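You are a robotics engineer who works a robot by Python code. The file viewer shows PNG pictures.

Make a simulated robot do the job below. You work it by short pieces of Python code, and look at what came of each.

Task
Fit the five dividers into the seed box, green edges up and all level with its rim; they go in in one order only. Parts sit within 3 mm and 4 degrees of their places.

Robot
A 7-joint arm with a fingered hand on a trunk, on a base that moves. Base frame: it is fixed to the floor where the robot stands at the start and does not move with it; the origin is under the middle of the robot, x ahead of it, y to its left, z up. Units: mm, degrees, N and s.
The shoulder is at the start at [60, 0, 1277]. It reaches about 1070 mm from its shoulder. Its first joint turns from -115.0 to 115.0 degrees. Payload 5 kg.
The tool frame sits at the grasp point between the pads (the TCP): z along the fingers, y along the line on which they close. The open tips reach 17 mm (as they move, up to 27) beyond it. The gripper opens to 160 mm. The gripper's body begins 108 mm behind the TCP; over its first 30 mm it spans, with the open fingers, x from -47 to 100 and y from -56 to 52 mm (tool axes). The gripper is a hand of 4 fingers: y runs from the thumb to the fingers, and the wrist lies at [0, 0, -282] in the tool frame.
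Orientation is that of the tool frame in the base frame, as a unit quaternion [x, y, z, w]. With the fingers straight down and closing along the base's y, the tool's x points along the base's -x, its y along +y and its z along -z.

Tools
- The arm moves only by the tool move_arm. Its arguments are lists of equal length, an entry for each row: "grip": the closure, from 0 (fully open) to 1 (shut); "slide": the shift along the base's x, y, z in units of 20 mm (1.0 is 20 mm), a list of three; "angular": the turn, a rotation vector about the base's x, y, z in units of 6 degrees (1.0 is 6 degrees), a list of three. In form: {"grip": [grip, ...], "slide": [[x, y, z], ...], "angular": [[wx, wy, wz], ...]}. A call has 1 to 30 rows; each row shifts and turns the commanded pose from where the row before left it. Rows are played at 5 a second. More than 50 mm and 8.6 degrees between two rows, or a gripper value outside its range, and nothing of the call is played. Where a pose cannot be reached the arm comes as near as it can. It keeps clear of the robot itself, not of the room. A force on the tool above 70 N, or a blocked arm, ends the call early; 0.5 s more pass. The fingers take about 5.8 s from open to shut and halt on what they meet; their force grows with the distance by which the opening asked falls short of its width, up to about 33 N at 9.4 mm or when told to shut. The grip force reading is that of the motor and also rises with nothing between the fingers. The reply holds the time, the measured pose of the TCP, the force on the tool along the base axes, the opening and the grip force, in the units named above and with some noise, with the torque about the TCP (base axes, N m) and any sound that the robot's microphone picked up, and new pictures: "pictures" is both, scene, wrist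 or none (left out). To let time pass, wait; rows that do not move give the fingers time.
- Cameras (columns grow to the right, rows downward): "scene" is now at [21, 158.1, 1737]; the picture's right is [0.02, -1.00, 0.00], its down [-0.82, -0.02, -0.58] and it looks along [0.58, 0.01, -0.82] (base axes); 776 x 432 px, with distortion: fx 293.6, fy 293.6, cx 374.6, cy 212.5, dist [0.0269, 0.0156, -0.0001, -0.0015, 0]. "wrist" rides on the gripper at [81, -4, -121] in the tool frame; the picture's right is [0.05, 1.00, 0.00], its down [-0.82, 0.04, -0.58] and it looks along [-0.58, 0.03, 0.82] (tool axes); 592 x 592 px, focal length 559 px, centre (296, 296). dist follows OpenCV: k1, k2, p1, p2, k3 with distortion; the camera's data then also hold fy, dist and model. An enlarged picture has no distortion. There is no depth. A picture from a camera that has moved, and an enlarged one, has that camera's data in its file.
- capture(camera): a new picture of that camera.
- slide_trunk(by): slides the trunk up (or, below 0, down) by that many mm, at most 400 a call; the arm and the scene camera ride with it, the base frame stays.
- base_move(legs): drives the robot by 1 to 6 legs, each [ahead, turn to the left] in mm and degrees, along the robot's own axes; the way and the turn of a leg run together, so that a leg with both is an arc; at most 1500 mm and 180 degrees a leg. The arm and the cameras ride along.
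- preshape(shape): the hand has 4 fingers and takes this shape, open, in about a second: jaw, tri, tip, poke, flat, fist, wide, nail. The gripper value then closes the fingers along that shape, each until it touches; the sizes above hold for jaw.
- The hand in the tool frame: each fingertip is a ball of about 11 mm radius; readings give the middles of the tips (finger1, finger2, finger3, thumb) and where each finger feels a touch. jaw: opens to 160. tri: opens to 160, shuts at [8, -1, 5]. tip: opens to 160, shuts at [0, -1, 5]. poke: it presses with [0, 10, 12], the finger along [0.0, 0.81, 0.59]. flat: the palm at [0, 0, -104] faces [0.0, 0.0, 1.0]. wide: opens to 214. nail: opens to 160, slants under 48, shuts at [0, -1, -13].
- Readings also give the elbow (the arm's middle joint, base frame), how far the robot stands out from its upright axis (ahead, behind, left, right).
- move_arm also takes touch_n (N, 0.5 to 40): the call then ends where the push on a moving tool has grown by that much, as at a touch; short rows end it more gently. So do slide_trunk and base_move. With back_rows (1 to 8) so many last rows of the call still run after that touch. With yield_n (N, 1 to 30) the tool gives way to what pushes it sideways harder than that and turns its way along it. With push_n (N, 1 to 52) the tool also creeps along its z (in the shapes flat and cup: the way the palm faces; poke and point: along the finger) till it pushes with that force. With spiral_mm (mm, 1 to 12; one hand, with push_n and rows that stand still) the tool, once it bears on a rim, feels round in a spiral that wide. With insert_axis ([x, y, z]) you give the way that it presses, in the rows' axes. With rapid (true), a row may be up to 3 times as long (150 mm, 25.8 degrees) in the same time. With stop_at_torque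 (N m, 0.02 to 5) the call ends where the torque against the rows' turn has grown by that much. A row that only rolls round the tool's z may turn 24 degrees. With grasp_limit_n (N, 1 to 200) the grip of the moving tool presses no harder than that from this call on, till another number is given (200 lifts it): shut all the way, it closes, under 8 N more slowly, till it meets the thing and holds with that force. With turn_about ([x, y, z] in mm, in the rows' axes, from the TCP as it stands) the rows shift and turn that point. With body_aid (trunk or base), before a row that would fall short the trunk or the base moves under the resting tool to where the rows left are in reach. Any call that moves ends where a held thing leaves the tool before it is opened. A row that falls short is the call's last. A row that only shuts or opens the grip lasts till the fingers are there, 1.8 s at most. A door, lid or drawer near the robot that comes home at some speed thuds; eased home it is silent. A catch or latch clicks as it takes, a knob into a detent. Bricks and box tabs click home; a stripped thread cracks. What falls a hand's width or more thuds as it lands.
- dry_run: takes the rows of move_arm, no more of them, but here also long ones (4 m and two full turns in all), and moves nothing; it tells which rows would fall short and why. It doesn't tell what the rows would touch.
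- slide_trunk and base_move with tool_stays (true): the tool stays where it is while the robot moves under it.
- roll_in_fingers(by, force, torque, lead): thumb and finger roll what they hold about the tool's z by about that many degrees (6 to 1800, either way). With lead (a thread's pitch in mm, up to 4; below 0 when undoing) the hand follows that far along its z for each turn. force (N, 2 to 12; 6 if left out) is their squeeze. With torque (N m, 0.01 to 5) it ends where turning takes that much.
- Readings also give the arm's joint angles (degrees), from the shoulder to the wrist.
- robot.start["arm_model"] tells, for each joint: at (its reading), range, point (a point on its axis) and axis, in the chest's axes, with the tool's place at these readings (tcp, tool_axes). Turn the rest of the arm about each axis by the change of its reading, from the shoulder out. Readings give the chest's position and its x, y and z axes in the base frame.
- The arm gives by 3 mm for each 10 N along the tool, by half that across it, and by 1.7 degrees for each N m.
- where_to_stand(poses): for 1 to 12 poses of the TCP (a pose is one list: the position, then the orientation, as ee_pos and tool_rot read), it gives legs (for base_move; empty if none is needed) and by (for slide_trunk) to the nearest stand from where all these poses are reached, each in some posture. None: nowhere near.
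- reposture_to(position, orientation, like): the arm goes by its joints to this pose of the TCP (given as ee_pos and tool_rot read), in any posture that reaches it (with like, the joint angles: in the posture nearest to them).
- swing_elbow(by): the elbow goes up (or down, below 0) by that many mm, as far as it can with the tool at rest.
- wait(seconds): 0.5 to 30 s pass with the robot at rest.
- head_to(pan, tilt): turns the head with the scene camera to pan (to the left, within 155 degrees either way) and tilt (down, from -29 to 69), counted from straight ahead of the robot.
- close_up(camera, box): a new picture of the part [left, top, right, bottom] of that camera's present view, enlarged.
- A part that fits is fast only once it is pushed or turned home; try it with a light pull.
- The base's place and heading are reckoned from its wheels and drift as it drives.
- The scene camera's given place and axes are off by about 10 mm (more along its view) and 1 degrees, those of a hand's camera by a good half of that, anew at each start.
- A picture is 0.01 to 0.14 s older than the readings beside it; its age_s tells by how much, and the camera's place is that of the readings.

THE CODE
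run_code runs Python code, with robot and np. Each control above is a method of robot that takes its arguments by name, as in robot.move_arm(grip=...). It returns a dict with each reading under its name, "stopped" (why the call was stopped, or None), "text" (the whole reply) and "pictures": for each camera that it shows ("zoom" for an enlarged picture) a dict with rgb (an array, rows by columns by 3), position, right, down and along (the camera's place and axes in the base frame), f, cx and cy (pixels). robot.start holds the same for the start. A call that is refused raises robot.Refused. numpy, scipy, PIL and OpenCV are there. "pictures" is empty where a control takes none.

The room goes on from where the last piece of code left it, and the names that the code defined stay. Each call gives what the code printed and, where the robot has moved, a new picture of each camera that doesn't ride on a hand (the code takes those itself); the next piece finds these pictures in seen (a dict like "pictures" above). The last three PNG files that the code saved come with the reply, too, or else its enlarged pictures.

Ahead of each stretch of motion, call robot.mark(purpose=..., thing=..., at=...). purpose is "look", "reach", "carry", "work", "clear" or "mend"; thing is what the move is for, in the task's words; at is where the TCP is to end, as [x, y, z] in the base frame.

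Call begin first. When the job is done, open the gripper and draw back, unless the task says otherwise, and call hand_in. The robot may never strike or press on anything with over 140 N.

Request:
begin()

```text
The code runs in /workdir/runs/start0.
time_s: 0.0
ee_pos: [448.5, -167.6, 1149.5]
tool_rot: [-0.001, 1.0, 0.0, 0.0]
wrist_force: [0.3, 0.2, 0.1]
torque: [0.03, 0.0, 0.02]
grip_width: 160.0
gripper_force: 0.1
shape: jaw
fingertips: [[30.3, 89.5, 7.3], [0.0, 90.2, 7.5], [-29.6, 90.3, 6.8], [0.3, -92.7, 3.3]]
joint angles: [17.9, 8.6, -6.0, 121.3, -14.5, 58.6, -130.2]
elbow: [151.0, -33.1, 1649.9]
trunk travel left (down, up): [-886.0, 104.0]
robot x, y, heading: [0.0, 2.0, -0.4]
stands out: [515.0, 302.0, 345.0, 345.0]
chest position: [-0.3, -0.6, 1276.6]
chest axes: [[1.0, 0.0, 0.0], [0.0, 1.0, 0.0], [0.0, 0.0, 1.0]]
head pan, tilt: [1.1, 54.8]
at 0 s; pictures: scene
```

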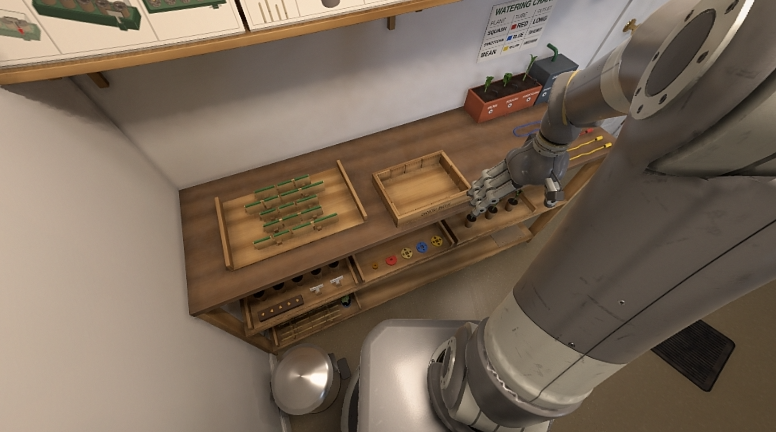

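```python
from PIL import Image
import json
print(robot.start.keys())
print(robot.start['text'])
print(robot.start['arm_model'])
def save(p,name):
    Image.fromarray(p['rgb']).save(name)
def info(p):
    return {k:(np.round(v,4).tolist() if not isinstance(v,str) else v) for k,v in p.items() if k!='rgb'}
s0=robot.start['pictures']['scene']; print(info(s0))
r=robot.close_up(camera='scene',box=[225,155,365,265]); z1=r['pictures']['zoom']; save(z1,'z1.png'); print(info(z1), z1['rgb'].shape)
r=robot.close_up(camera='scene',box=[360,135,490,235]); z2=r['pictures']['zoom']; save(z2,'z2.png'); print(info(z2))
r=robot.close_up(camera='scene',box=[0,0,260,100]); z3=r['pictures']['zoom']; save(z3,'z3.png'); print(info(z3))
```

```text
dict_keys(['stopped', 'text', 'time_s', 'ee_pos', 'tool_rot', 'wrist_force', 'torque', 'grip_width', 'gripper_force', 'shape', 'fingertips', 'joint angles', 'elbow', 'trunk travel left (down, up)', 'robot x, y, heading', 'stands out', 'chest position', 'chest axes', 'head pan, tilt', 'pictures', 'arm_model'])
time_s: 0.0
ee_pos: [448.5, -167.6, 1149.5]
tool_rot: [-0.001, 1.0, 0.0, 0.0]
wrist_force: [0.3, 0.2, 0.1]
torque: [0.03, 0.0, 0.02]
grip_width: 160.0
gripper_force: 0.1
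shape: jaw
fingertips: [[30.3, 89.5, 7.3], [0.0, 90.2, 7.5], [-29.6, 90.3, 6.8], [0.3, -92.7, 3.3]]
joint angles: [17.9, 8.6, -6.0, 121.3, -14.5, 58.6, -130.2]
elbow: [151.0, -33.1, 1649.9]
trunk travel left (down, up): [-886.0, 104.0]
robot x, y, heading: [0.0, 2.0, -0.4]
stands out: [515.0, 302.0, 345.0, 345.0]
chest position: [-0.3, -0.6, 1276.6]
chest axes: [[1.0, 0.0, 0.0], [0.0, 1.0, 0.0], [0.0, 0.0, 1.0]]
head pan, tilt: [1.1, 54.8]
{'at': [17.9, 8.59, -5.96, 121.32, -14.52, 58.6, -130.22], 'range': [[-112.0, 112.0], [-18.0, 155.0], [-147.0, 147.0], [2.0, 147.0], [-164.0, 164.0], [-164.0, 164.0], [-172.0, 172.0]], 'point': [[60.0, 0.0, -99.9], [60.0, 0.0, 0.1], [76.5, -5.4, 114.8], [150.7, -33.7, 376.7], [261.9, -83.6, 326.5], [448.6, -168.8, 155.1], [448.6, -168.8, 85.1]], 'axis': [[0.0, 0.0, -1.0], [0.3074, 0.9516, 0.0], [0.1421, -0.046, 0.9888], [0.4035, 0.9149, -0.0155], [0.6983, -0.3188, -0.6409], [0.5591, 0.6612, -0.5002], [0.0, 0.0, -1.0]], 'slides': [False, False, False, False, False, False, False], 'tcp': [448.6, -168.8, -126.6], 'tool_axes': [[-1.0, -0.0001, 0.0], [-0.0001, 1.0, 0.0], [0.0, 0.0, -1.0]]}
{'position': [21.0, 158.1, 1737.0], 'right': [0.019, -0.9998, 0.0], 'down': [-0.8173, -0.0155, -0.576], 'along': [0.5759, 0.0109, -0.8175], 'f': 293.6, 'cx': 374.6, 'cy': 212.5, 'fy': 293.6, 'dist': [0.0269, 0.0156, -0.0001, -0.0015, 0.0], 'model': 'radial', 'age_s': 0.089}
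{'position': [21.0, 158.1, 1737.0], 'right': [0.019, -0.9998, 0.0], 'down': [-0.8173, -0.0155, -0.576], 'along': [0.5759, 0.0109, -0.8175], 'f': 1165.5, 'cx': 700.8, 'cy': 227.7, 'age_s': 0.089} (436, 776, 3)
{'position': [21.0, 158.1, 1737.0], 'right': [0.019, -0.9998, 0.0], 'down': [-0.8173, -0.0155, -0.576], 'along': [0.5759, 0.0109, -0.8175], 'f': 1282.4, 'cx': 168.6, 'cy': 337.7, 'age_s': 0.089}
{'position': [21.0, 158.1, 1737.0], 'right': [0.019, -0.9998, 0.0], 'down': [-0.8173, -0.0155, -0.576], 'along': [0.5759, 0.0109, -0.8175], 'f': 971.3, 'cx': 1144.8, 'cy': 715.1, 'age_s': 0.089}
at 0 s; pictures: z1.png, z2.png, z3.png
```

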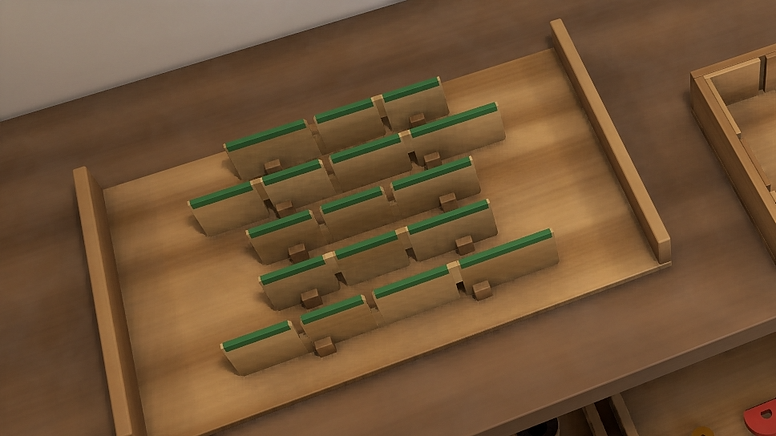

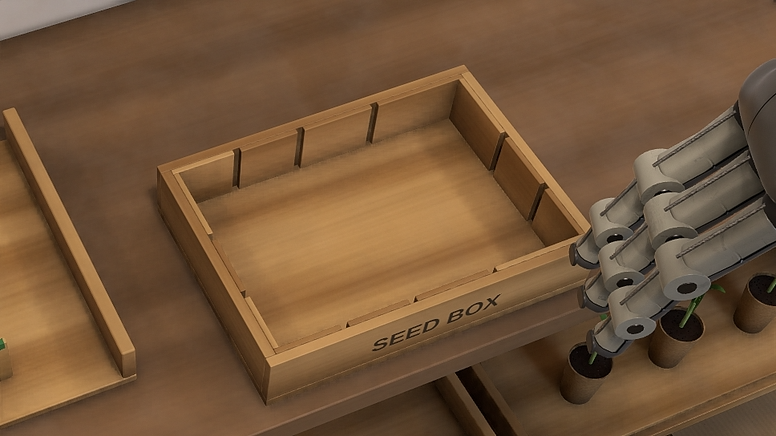

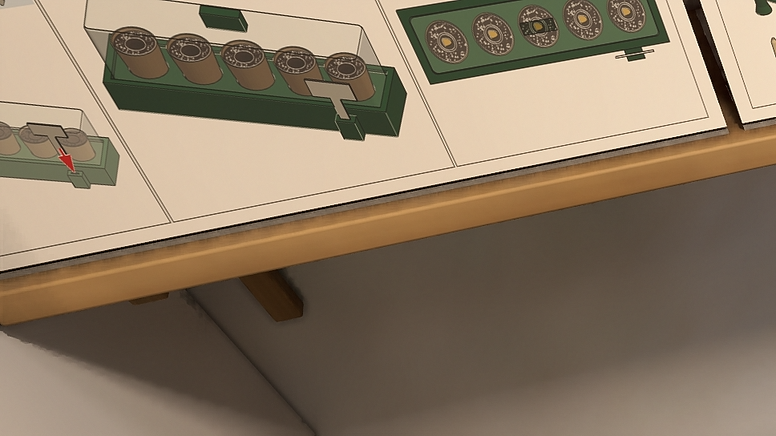

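```python
def zoom(box,name,cam='scene',scale=1):
    r=robot.close_up(camera=cam,box=box); z=r['pictures']['zoom']
    im=Image.fromarray(z['rgb'])
    if scale!=1: im=im.resize((int(im.width*scale),int(im.height*scale)),Image.LANCZOS)
    im.save(name); print(name,info(z),z['rgb'].shape); return z
za=zoom([238,170,342,228],'z1.png',scale=2)
zb=zoom([243,200,347,258],'z2.png',scale=2)
zc=zoom([366,145,486,230],'z3.png',scale=2)
```

```text
z1.png {'position': [21.0, 158.1, 1737.0], 'right': [0.019, -0.9998, 0.0], 'down': [-0.8173, -0.0155, -0.576], 'along': [0.5759, 0.0109, -0.8175], 'f': 2209.5, 'cx': 1019.9, 'cy': 319.4, 'age_s': 0.089} (436, 776, 3)
z2.png {'position': [21.0, 158.1, 1737.0], 'right': [0.019, -0.9998, 0.0], 'down': [-0.8173, -0.0155, -0.576], 'along': [0.5759, 0.0109, -0.8175], 'f': 2209.5, 'cx': 982.8, 'cy': 93.9, 'age_s': 0.089} (436, 776, 3)
z3.png {'position': [21.0, 158.1, 1737.0], 'right': [0.019, -0.9998, 0.0], 'down': [-0.8173, -0.0155, -0.576], 'along': [0.5759, 0.0109, -0.8175], 'f': 1508.1, 'cx': 124.6, 'cy': 346.1, 'age_s': 0.089} (436, 776, 3)
at 0 s; pictures: z1.png, z2.png, z3.png
```

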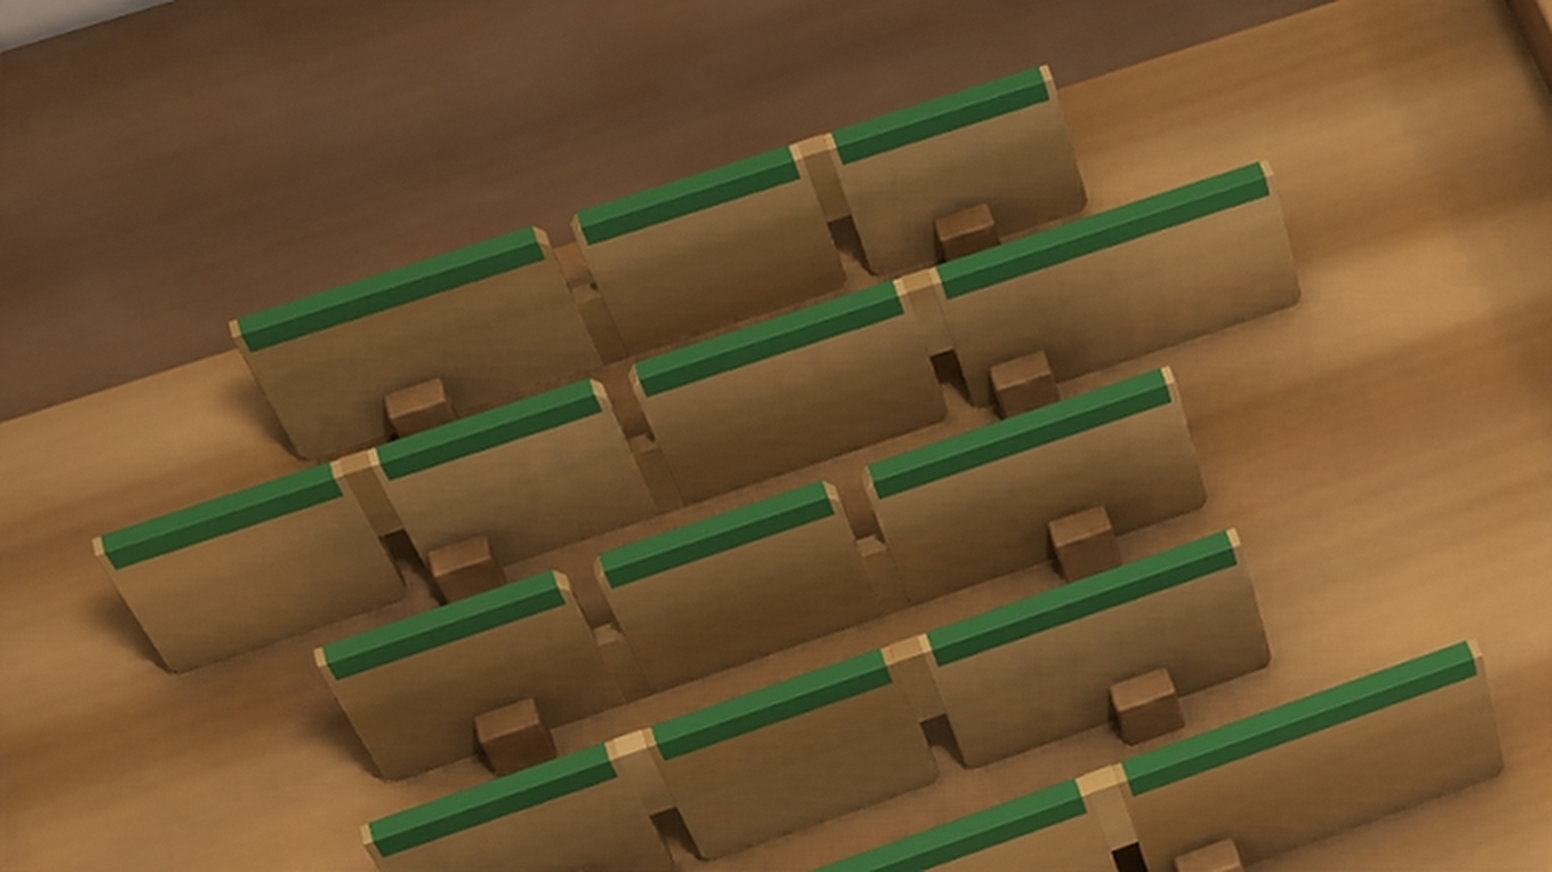

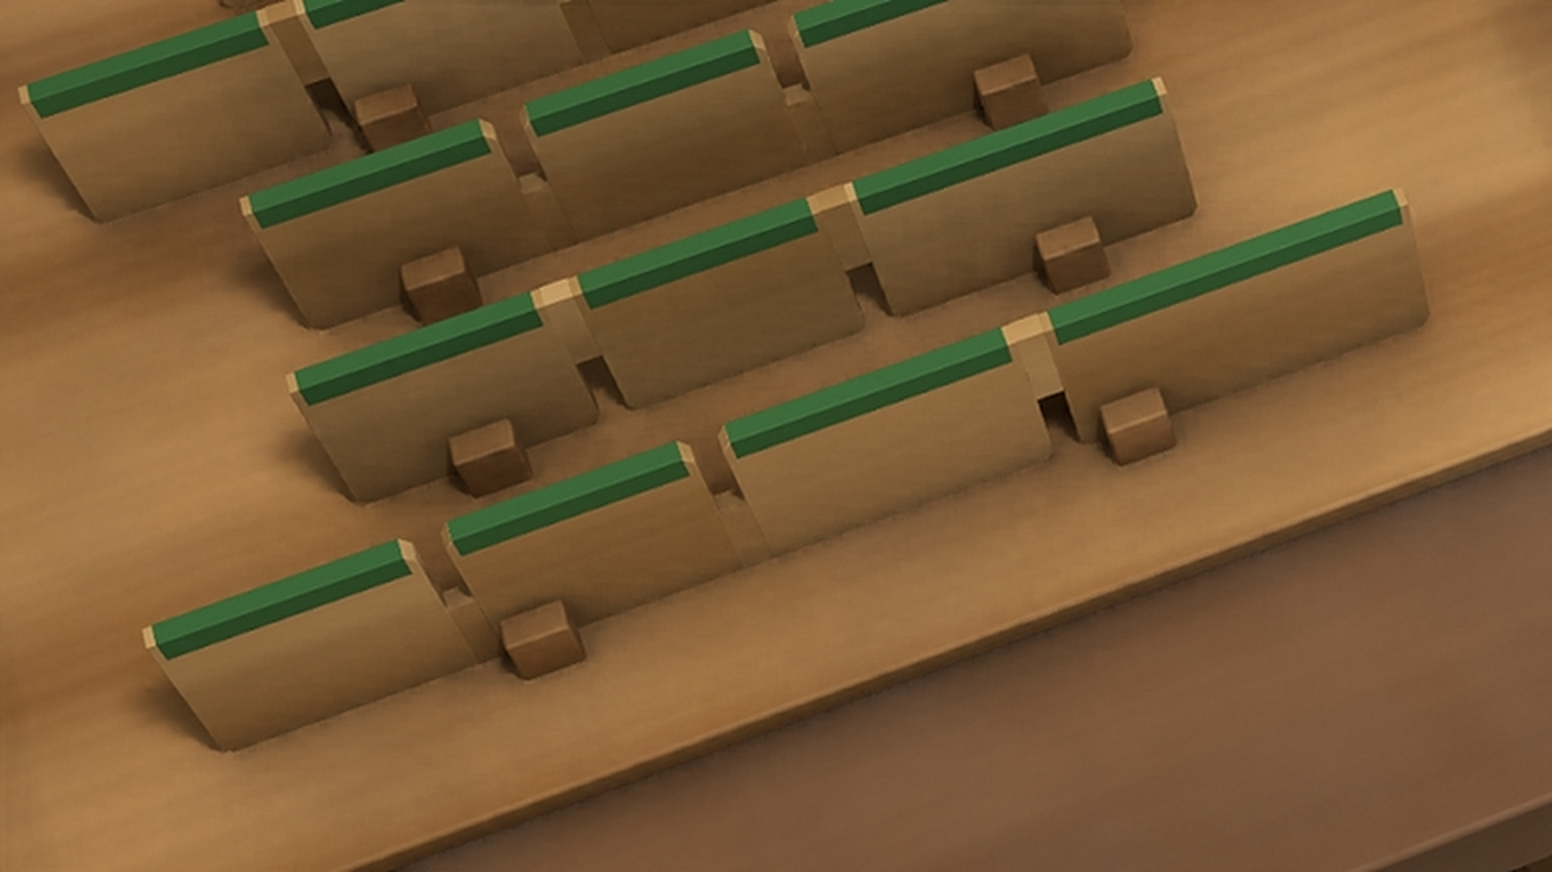

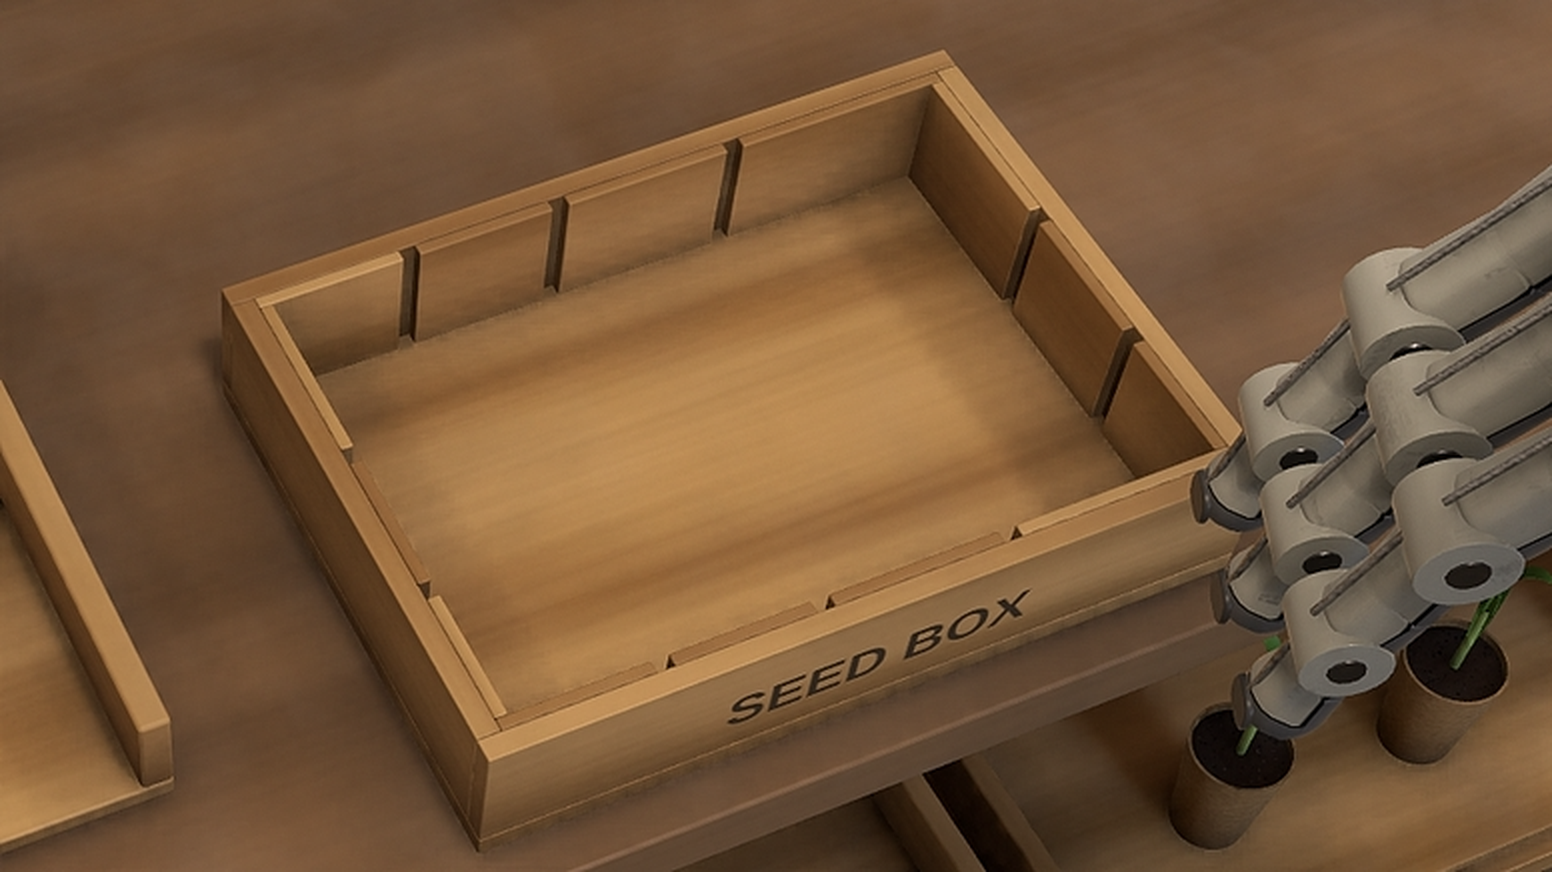

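```python
r=robot.capture(camera='wrist'); w0=r['pictures']['wrist']; print(info(w0)); print(r['text'])
Image.fromarray(w0['rgb']).resize((1184,1184),Image.LANCZOS).save('w.png')
Image.fromarray(s0['rgb']).resize((1552,864),Image.LANCZOS).save('s.png')
```

```text
{'position': [367.8, -173.2, 1270.5], 'right': [-0.0508, 0.9987, 0.0001], 'down': [0.8154, 0.0415, 0.5773], 'along': [0.5767, 0.0295, -0.8165], 'f': 559.4, 'cx': 296.0, 'cy': 296.0, 'age_s': 0.085}
taken
at 0 s; pictures: w.png, s.png
```

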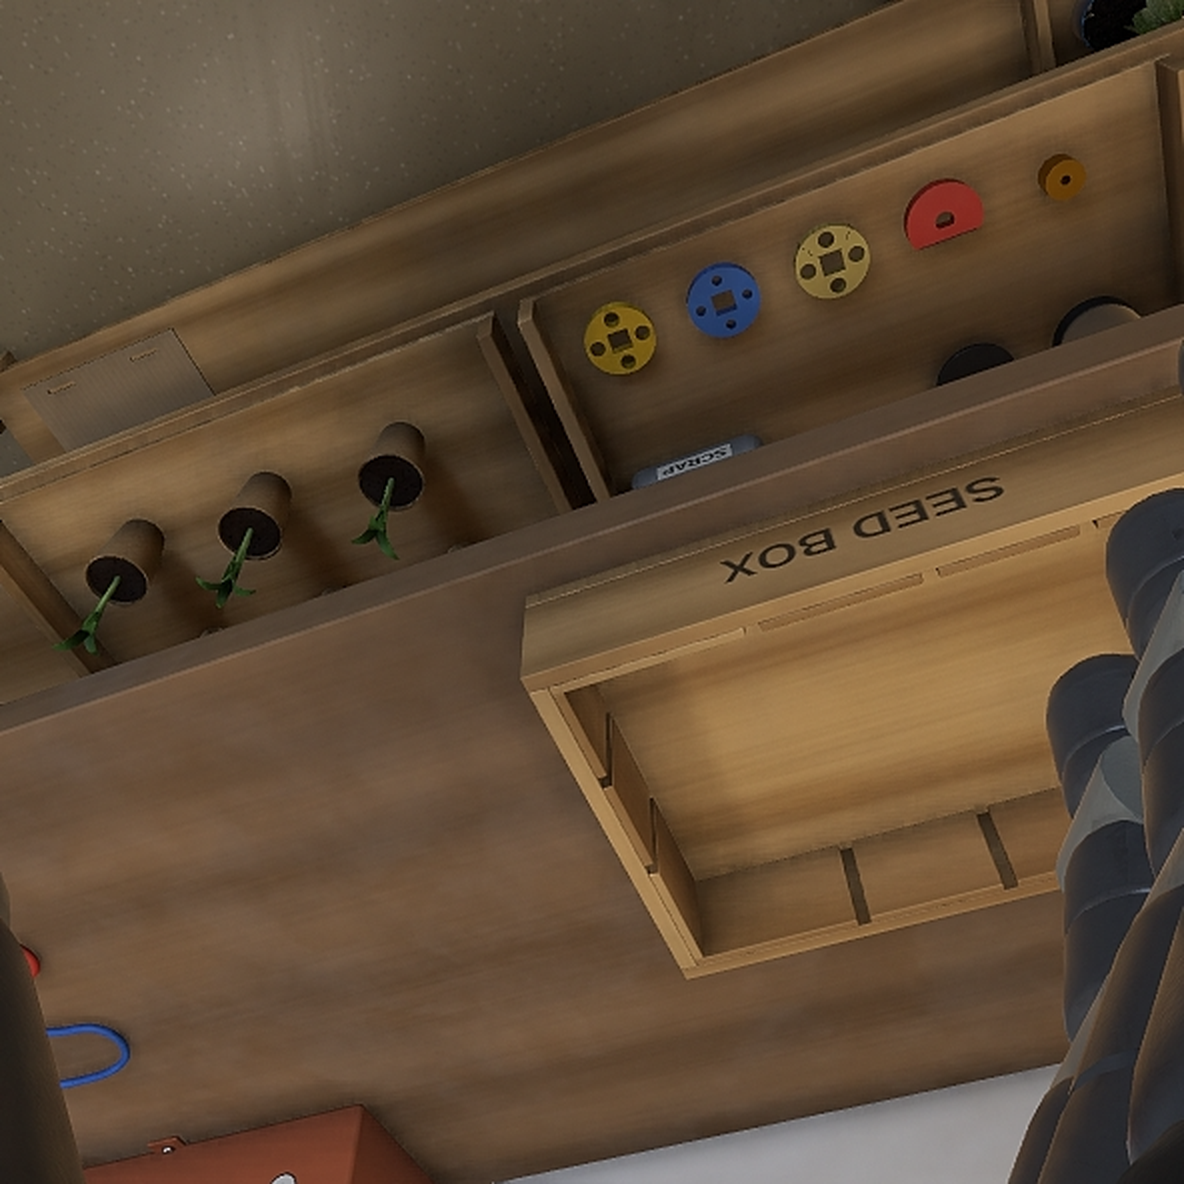

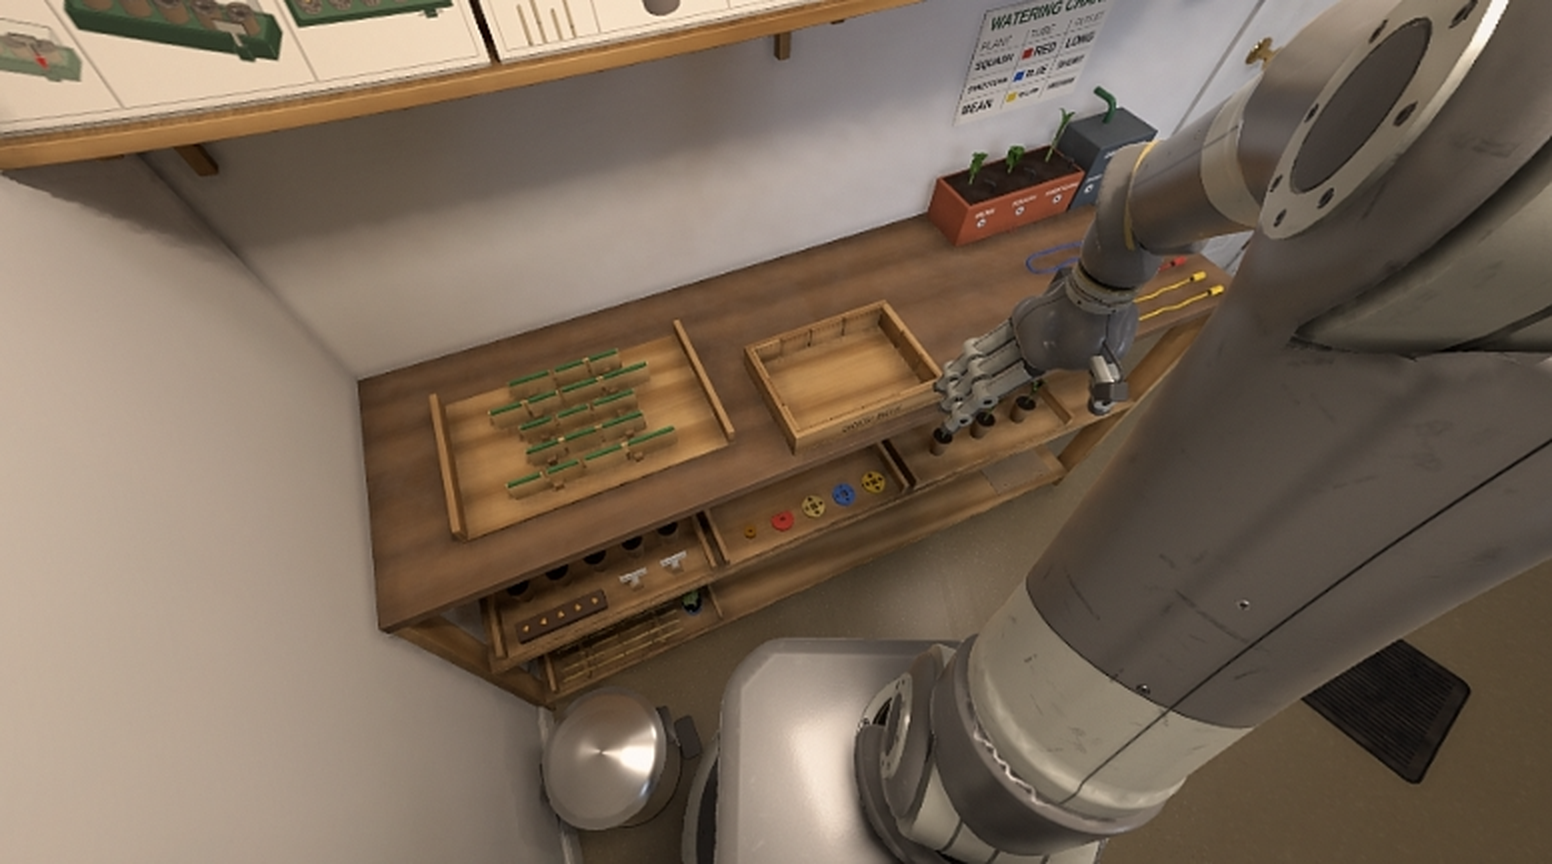

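```python
from scipy.spatial.transform import Rotation as Rot
from scipy.optimize import least_squares
import cv2
np.set_printoptions(precision=2,suppress=True,linewidth=160)
def camR(p):
    M=np.array([p['right'],p['down'],p['along']],float).T
    U,_,Vt=np.linalg.svd(M); return U@Vt
def ray(p,u,v,s=1):
    u=(u+0.5)/s-0.5 if s!=1 else u; v=(v+0.5)/s-0.5 if s!=1 else v
    if 'dist' in p:
        K=np.array([[p['f'],0,p['cx']],[0,p['f'],p['cy']],[0,0,1]])
        x,y=cv2.undistortPoints(np.array([[[u,v]]],float),K,np.array(p['dist']))[0,0]
    else: x,y=(u-p['cx'])/p['f'],(v-p['cy'])/p['f']
    d=camR(p)@np.array([x,y,1]); return np.array(p['position'],float),d/np.linalg.norm(d)
def tri(rays):
    A=np.zeros((3,3));b=np.zeros(3)
    for o,d in rays:
        M=np.eye(3)-np.outer(d,d);A+=M;b+=M@o
    X=np.linalg.solve(A,b)
    return X,[round(float(np.linalg.norm(np.cross(X-o,d))),1) for o,d in rays]
def onz(r,z):
    o,d=r; return o+d*(z-o[2])/d[2]
print('far right top',tri([ray(zc,945,50,2),ray(w0,688,978,2)]))
print('groove3 far top',tri([ray(zc,733,143,2),ray(w0,864,920,2)]))
print('groove3 far bot',tri([ray(zc,720,235,2),ray(w0,847,848,2)]))
print('groove2 far top',tri([ray(zc,558,202,2),ray(w0,1011,885,2)]))
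print('groove2 far bot',tri([ray(zc,552,292,2),ray(w0,982,812,2)]))
print('X',tri([ray(zc,1013,608,2),ray(w0,738,570,2)]))
```

```text
far right top (array([918.6 , -96.59, 890.24]), [15.8, 15.8])
groove3 far top (array([855.36,  -8.29, 897.91]), [16.4, 16.4])
groove3 far bot (array([848.64,  -9.52, 854.12]), [16.3, 16.3])
groove2 far top (array([817.93,  59.84, 902.83]), [16.1, 16.1])
groove2 far bot (array([813.53,  57.59, 857.39]), [16.4, 16.4])
X (array([639.89, -96.71, 890.53]), [15.2, 15.2])
at 0 s; pictures: none, as the robot has not moved
```

```python
Z=900
for n,(u,v) in dict(FL=(222,289),FR=(945,50),NL=(488,765)).items(): print(n,onz(ray(zc,u,v,2),Z))
for n,(u,v) in dict(FR=(688,978),NR=(521,679)).items(): print('w',n,onz(ray(w0,u,v,2),Z))
ends={1:(za,(232,326),(1049,71)),2:(za,(95,544),(1271,167)),3:(za,(316,655),(1172,373)),4:(zb,(288,381),(1164,83)),5:(zb,(144,636),(1405,195))}
for k,(p,a,b) in ends.items():
    A=onz(ray(p,*a,2),Z);B=onz(ray(p,*b,2),Z);d=B-A
    print(k,A,B,(A+B)/2,np.linalg.norm(d),np.degrees(np.arctan2(d[1],d[0])))
for n,(u,v) in dict(benchFL=(358,380),benchNL=(378,627),benchFar=(925,213)).items(): print(n,onz(ray(s0,u,v,2),845))
print('base front',onz(ray(s0,800,640,2),350))
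```

```text
FL [795.53 183.18 900.  ]
FR [ 929.92 -102.44  900.  ]
NL [582.64  89.19 900.  ]
w FR [879.73 -95.81 900.  ]
w NR [ 676.41 -188.16  900.  ]
1 [695.74 612.   900.  ] [782.96 425.18 900.  ] [739.35 518.59 900.  ] 206.18277504760124 -64.97370857379947
2 [629.39 627.41 900.  ] [751.74 364.76 900.  ] [690.57 496.09 900.  ] 289.7479776588154 -65.0218500948601
3 [598.65 567.66 900.  ] [685.48 380.85 900.  ] [642.07 474.25 900.  ] 205.9991115518435 -65.07045813159131
4 [550.51 545.44 900.  ] [637.42 358.85 900.  ] [593.96 452.15 900.  ] 205.83856854138088 -65.02622782051121
5 [484.75 561.02 900.  ] [606.29 299.09 900.  ] [545.52 430.06 900.  ] 288.7534990777767 -65.10779344756
benchFL [742.48 927.75 845.  ]
benchNL [275.75 710.18 845.  ]
benchFar [1300.9  -252.05  845.  ]
base front [399.19  49.71 350.  ]
at 0 s; pictures: none, as the robot has not moved
```

```python
zd=zoom([250,290,500,432],'z1.png',scale=2)
ze=zoom([460,150,580,220],'z2.png',scale=2)
R0=Rot.from_quat([0,1,0,0])
def Rpsi(psi): return Rot.from_euler('z',psi,degrees=True)*R0
def pose(p,psi): return list(map(float,p))+Rpsi(psi).as_quat().tolist()
poses=[pose([735,518,895],-65),pose([735,518,980],-65),pose([540,430,895],-65),pose([765,-55,895],25),pose([765,-55,980],25),pose([705,70,895],-155),pose([765,5,980],-65),pose([700,-20,895],-65)]
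r=robot.where_to_stand(poses=poses); print(r['text'])
```

```text
z1.png {'position': [21.0, 158.1, 1737.0], 'right': [0.019, -0.9998, 0.0], 'down': [-0.8173, -0.0155, -0.576], 'along': [0.5759, 0.0109, -0.8175], 'f': 918.4, 'cx': 385.8, 'cy': -239.1, 'age_s': 0.089} (436, 776, 3)
z2.png {'position': [21.0, 158.1, 1737.0], 'right': [0.019, -0.9998, 0.0], 'down': [-0.8173, -0.0155, -0.576], 'along': [0.5759, 0.0109, -0.8175], 'f': 1834.5, 'cx': -511.6, 'cy': 389.3, 'age_s': 0.089} (436, 776, 3)
legs: [[0.0, -18.4], [237.2, 0.0], [0.0, 33.4]]
by: 0.0
at 0 s; pictures: scene, z1.png, z2.png
```

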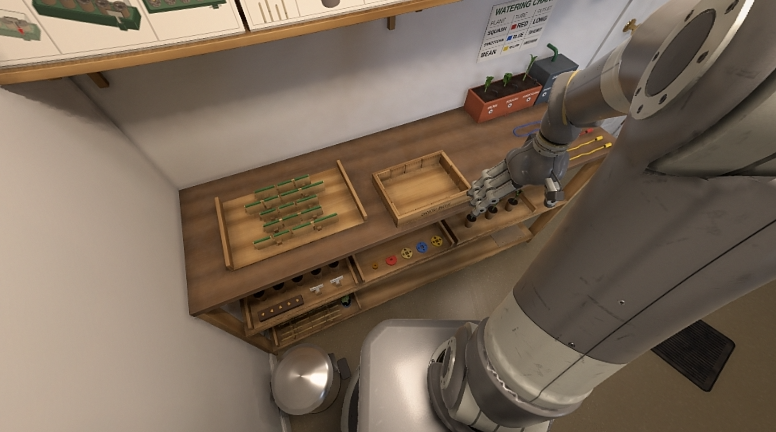

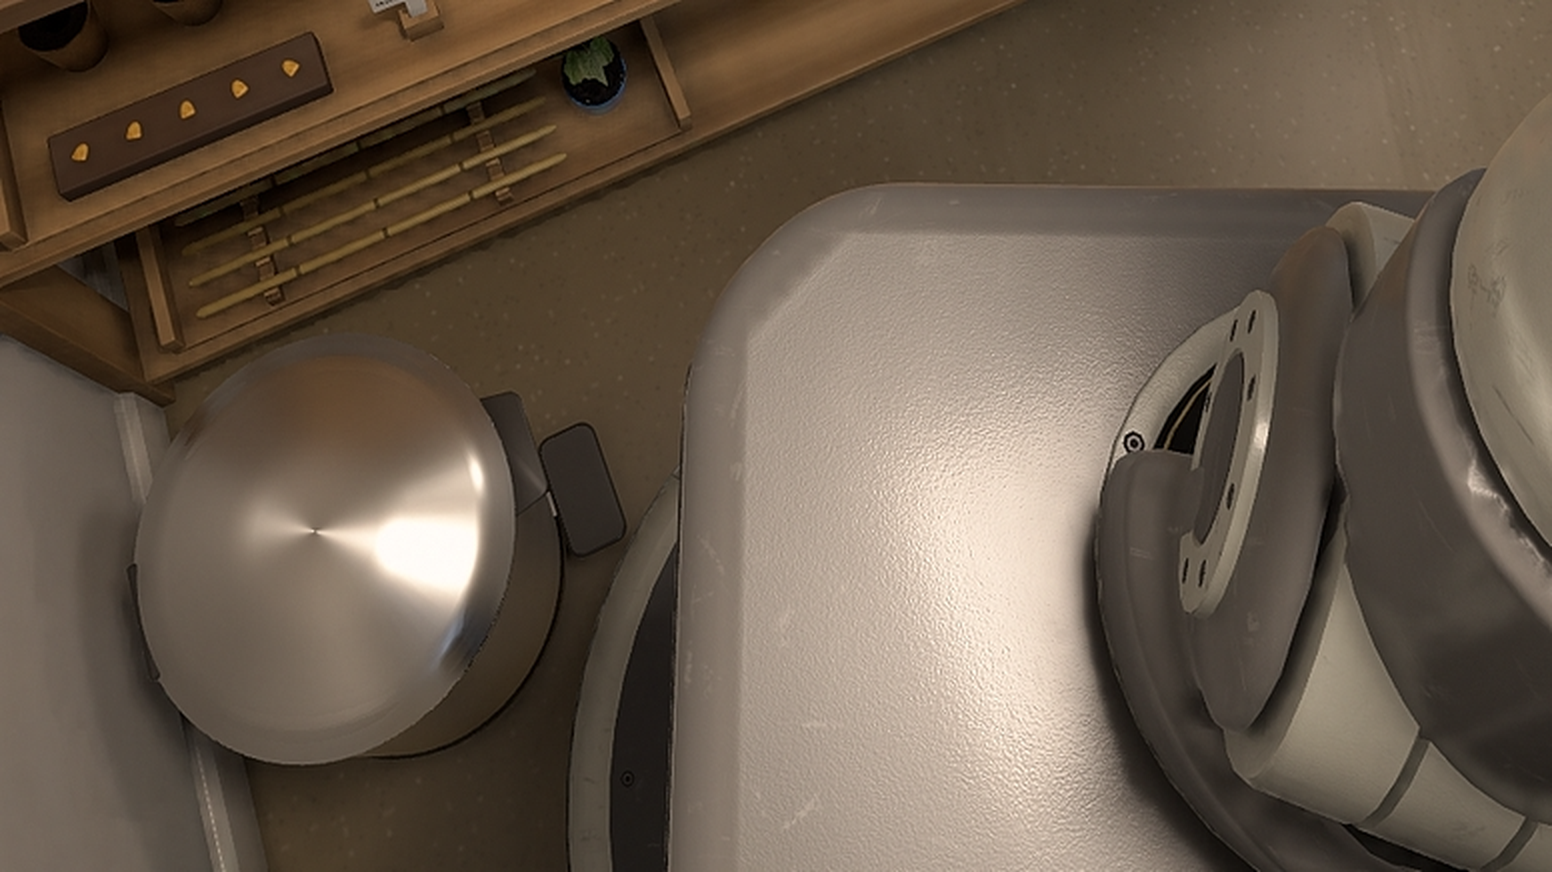

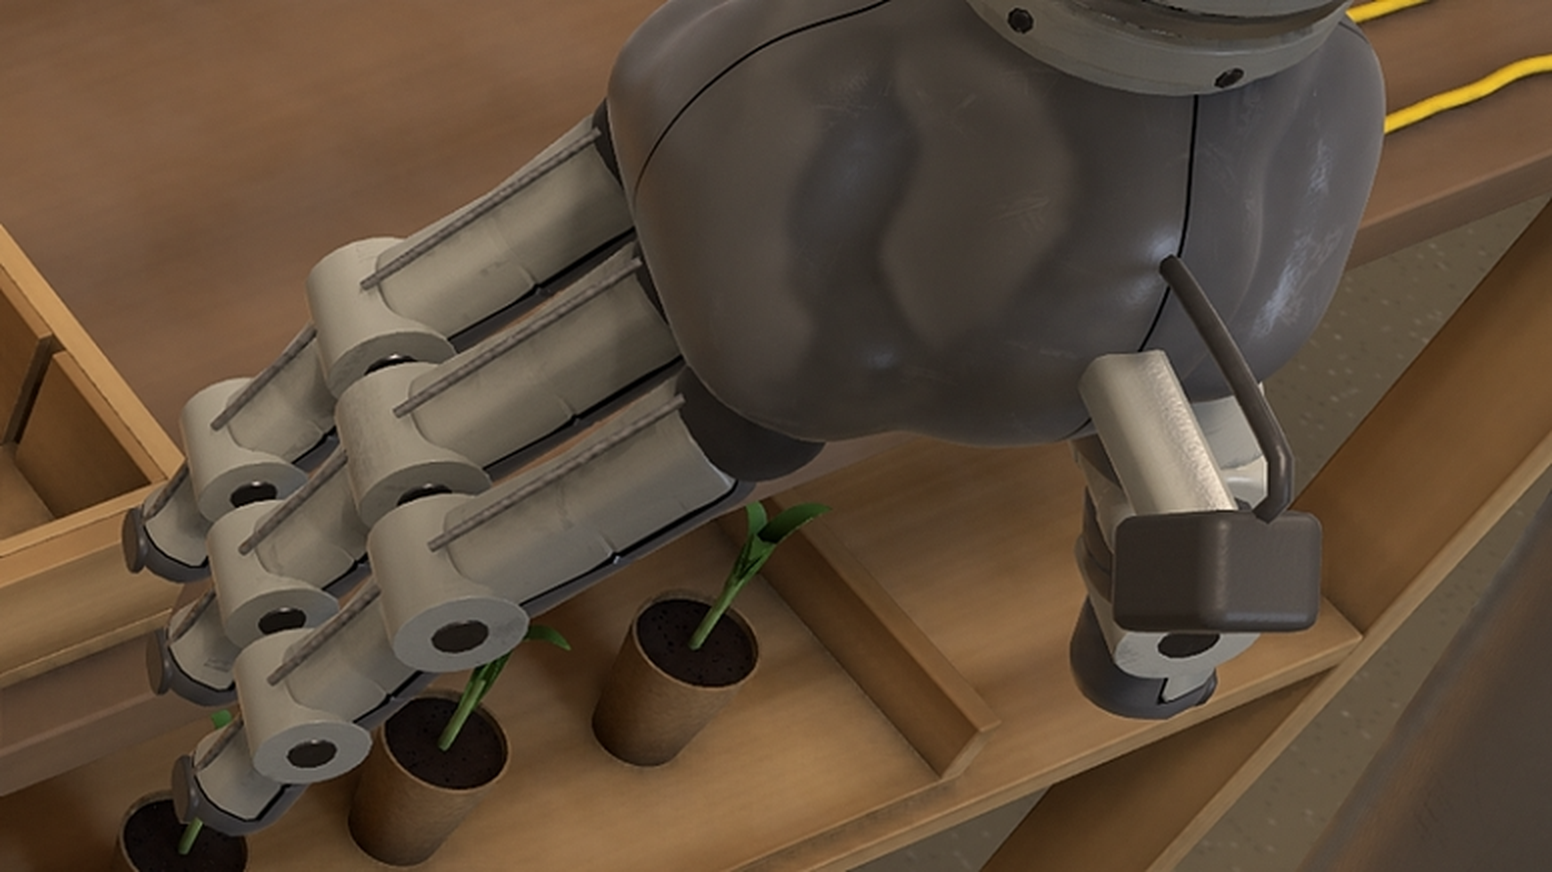

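```python
print('pedal',onz(ray(zd,625,535,2),20),onz(ray(zd,590,425,2),20))
robot.mark(purpose="reach",thing="dividers and seed box",at=[655,-265,1149])
r=robot.base_move(legs=[[0,-25],[230,20]])
print(r['text'])
last=r
```

```text
pedal [208.2  282.81  20.  ] [289.87 317.89  20.  ]
time_s: 7.1
ee_pos: [349.8, -327.3, 1150.5]
tool_rot: [0.194, 0.981, 0.0, 0.0]
wrist_force: [-1.0, -0.3, 0.1]
torque: [0.0, 0.02, 0.01]
grip_width: 160.0
gripper_force: 0.0
shape: jaw
fingertips: [[30.0, 89.6, 6.2], [-0.1, 90.6, 6.2], [-30.1, 90.1, 5.7], [0.3, -92.7, 3.3]]
joint angles: [17.9, 8.6, -5.9, 121.3, -14.5, 58.6, -130.2]
elbow: [126.1, -90.0, 1653.3]
trunk travel left (down, up): [-886.0, 104.0]
robot x, y, heading: [2.9, 1.9, -22.3]
stands out: [515.0, 302.0, 345.0, 345.0]
chest position: [-0.3, -0.7, 1276.6]
chest axes: [[0.9243, -0.3816, -0.0001], [0.3816, 0.9243, 0.0001], [0.0, -0.0001, 1.0]]
head pan, tilt: [1.1, 54.8]
stops so far: 1
stopped in leg 1: the robot was blocked (base on something outside, left, 0.04 m up); the commanded pose is now the measured one
at 7 s; pictures: scene
```

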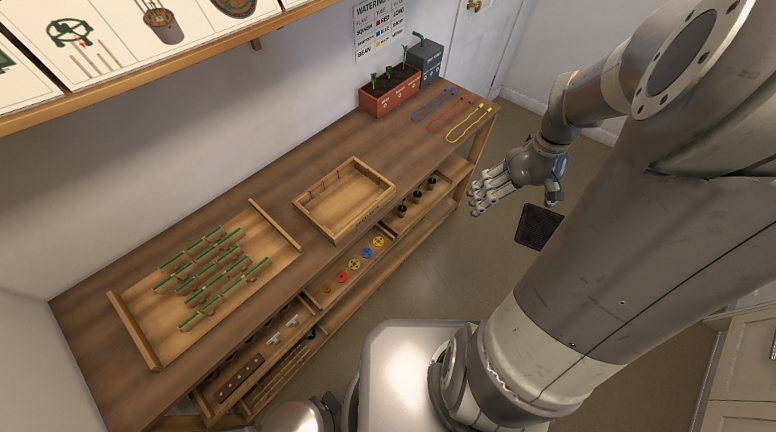

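```python
s1=seen['scene']
zd2=zoom([250,360,378,432],'z1.png',scale=2)
r=robot.where_to_stand(poses=poses); print(r['text'])
```

```text
z1.png {'position': [79.6, 137.9, 1737.0], 'right': [-0.364, -0.9314, -0.0001], 'down': [-0.7613, 0.2976, -0.576], 'along': [0.5365, -0.2096, -0.8175], 'f': 1806.0, 'cx': 753.9, 'cy': -891.5, 'age_s': 0.087} (436, 776, 3)
legs: None
by: None
at 7 s; pictures: scene, z1.png
```

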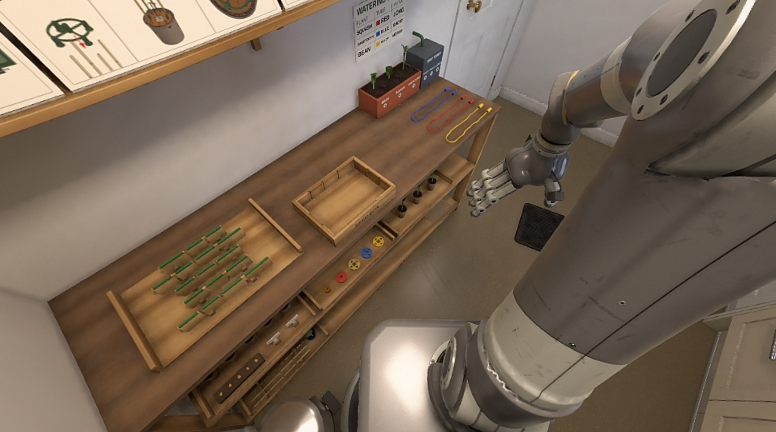

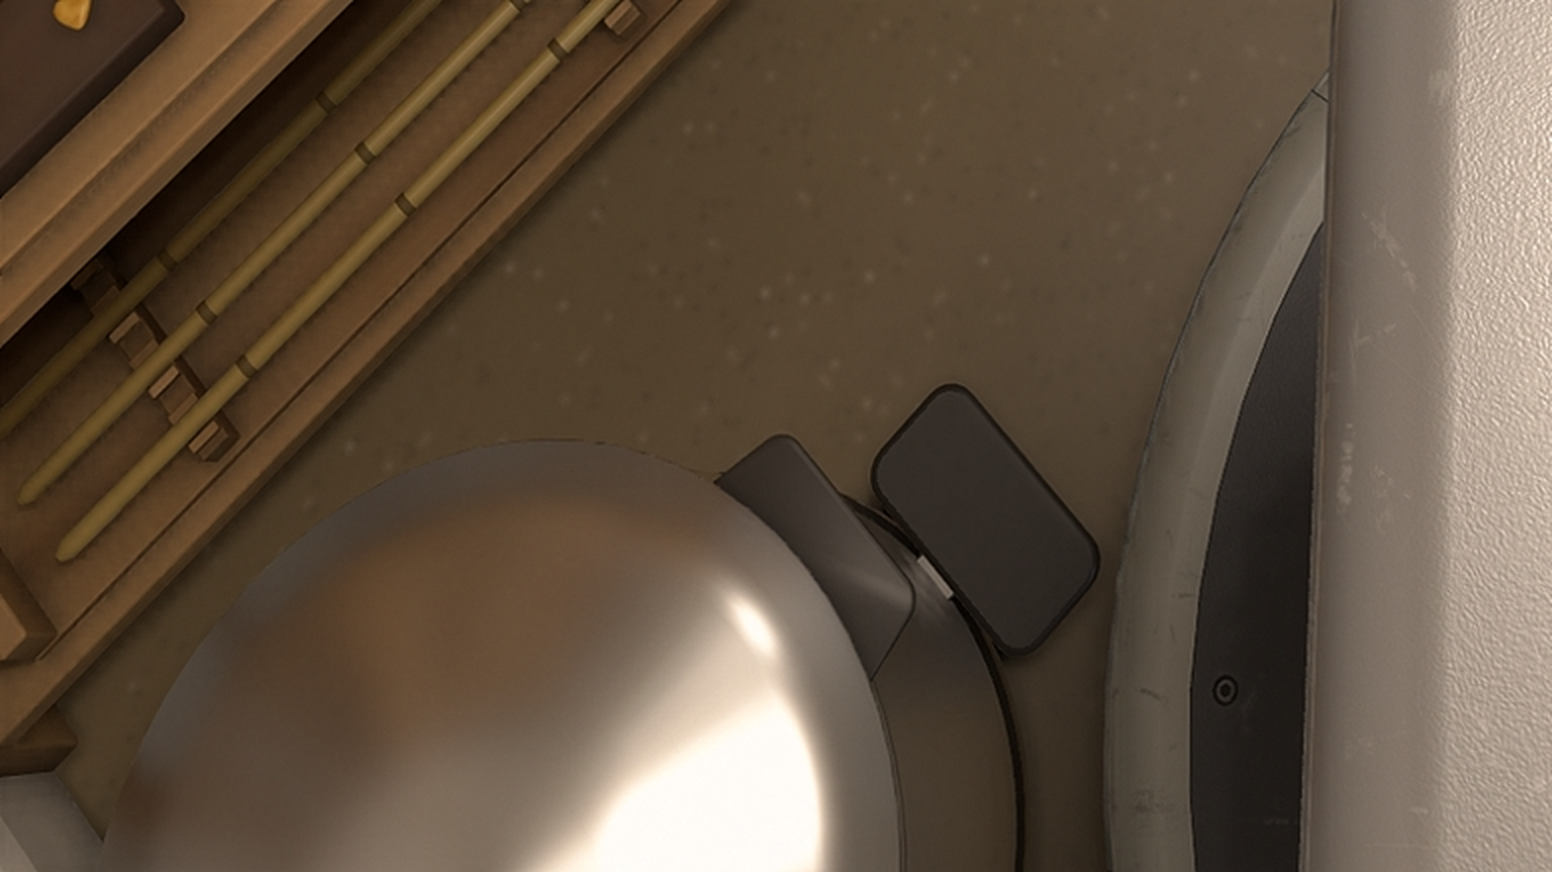

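```python
print('pedal now',onz(ray(zd2,1100,565,2),30),onz(ray(zd2,955,385,2),30))
print('pedal before',onz(ray(zd,625,535,2),30),onz(ray(zd,590,425,2),30))
print('bin wall',onz(ray(zd2,1022,800,2),0))
r=robot.capture(camera='wrist'); w1=r['pictures']['wrist']
robot.mark(purpose="mend",thing="floor behind the base",at=[350,-327,1150])
r=robot.head_to(pan=150,tilt=69); print(r['text']); s2=r['pictures']['scene']; print(info(s2))
def proj(p,X):
    X=np.atleast_2d(np.array(X,float)); c=(X-np.array(p['position']))@camR(p)
    x,y=c[:,0]/c[:,2],c[:,1]/c[:,2]
    if 'dist' in p:
        k1,k2,p1,p2,k3=p['dist']; r2=x*x+y*y; g=1+k1*r2+k2*r2*r2
        x,y=x*g+2*p1*x*y+p2*(r2+2*x*x), y*g+p1*(r2+2*y*y)+2*p2*x*y
    out=np.c_[x*p['f']+p['cx'],y*p['f']+p['cy']]; out[c[:,2]<=0]=-1e4
    return out
def topview(p,z,xr,yr,res):
    xs=np.arange(xr[1],xr[0],-res); ys=np.arange(yr[1],yr[0],-res)
    Y,X=np.meshgrid(ys,xs); uv=proj(p,np.c_[X.ravel(),Y.ravel(),np.full(X.size,z)]).astype(np.float32)
    im=cv2.remap(p['rgb'],uv[:,0].reshape(X.shape),uv[:,1].reshape(X.shape),cv2.INTER_CUBIC)
    f=lambda x,y:(int((yr[1]-y)/res),int((xr[1]-x)/res))
    return im,f
im,f=topview(s2,0,(-900,700),(-800,900),2)
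cv2.circle(im,f(0,0),int(345/2),(255,0,0),1); cv2.circle(im,f(-134,101),int(345/2),(0,255,0),1)
Image.fromarray(im).save('t.png')
```

```text
pedal now [198.25 265.54  30.  ] [278.31 301.8   30.  ]
pedal before [207.11 282.08  30.  ] [288.31 316.96  30.  ]
bin wall [137.77 319.6    0.  ]
time_s: 9.8
ee_pos: [349.9, -327.1, 1150.4]
tool_rot: [0.194, 0.981, 0.0, 0.0]
wrist_force: [0.5, 0.0, 0.4]
torque: [0.01, -0.01, 0.01]
grip_width: 160.0
gripper_force: 0.0
shape: jaw
fingertips: [[30.0, 89.6, 6.2], [-0.1, 90.6, 6.2], [-30.1, 90.1, 5.7], [0.3, -92.7, 3.3]]
joint angles: [17.9, 8.6, -5.9, 121.4, -14.5, 58.5, -130.1]
elbow: [126.1, -90.0, 1653.3]
trunk travel left (down, up): [-886.0, 104.0]
robot x, y, heading: [2.9, 1.9, -22.3]
stands out: [515.0, 302.0, 345.0, 345.0]
chest position: [-0.3, -0.6, 1276.6]
chest axes: [[0.9243, -0.3817, 0.0], [0.3817, 0.9243, 0.0], [0.0, 0.0, 1.0]]
head pan, tilt: [149.9, 68.7]
stops so far: 1
{'position': [-33.0, 216.4, 1719.6], 'right': [0.7942, 0.6076, 0.0], 'down': [0.5662, -0.7401, -0.3628], 'along': [-0.2204, 0.2881, -0.9319], 'f': 293.6, 'cx': 374.6, 'cy': 212.5, 'fy': 293.6, 'dist': [0.0269, 0.0156, -0.0001, -0.0015, 0.0], 'model': 'radial', 'age_s': 0.088}
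at 10 s; pictures: scene, t.png
```

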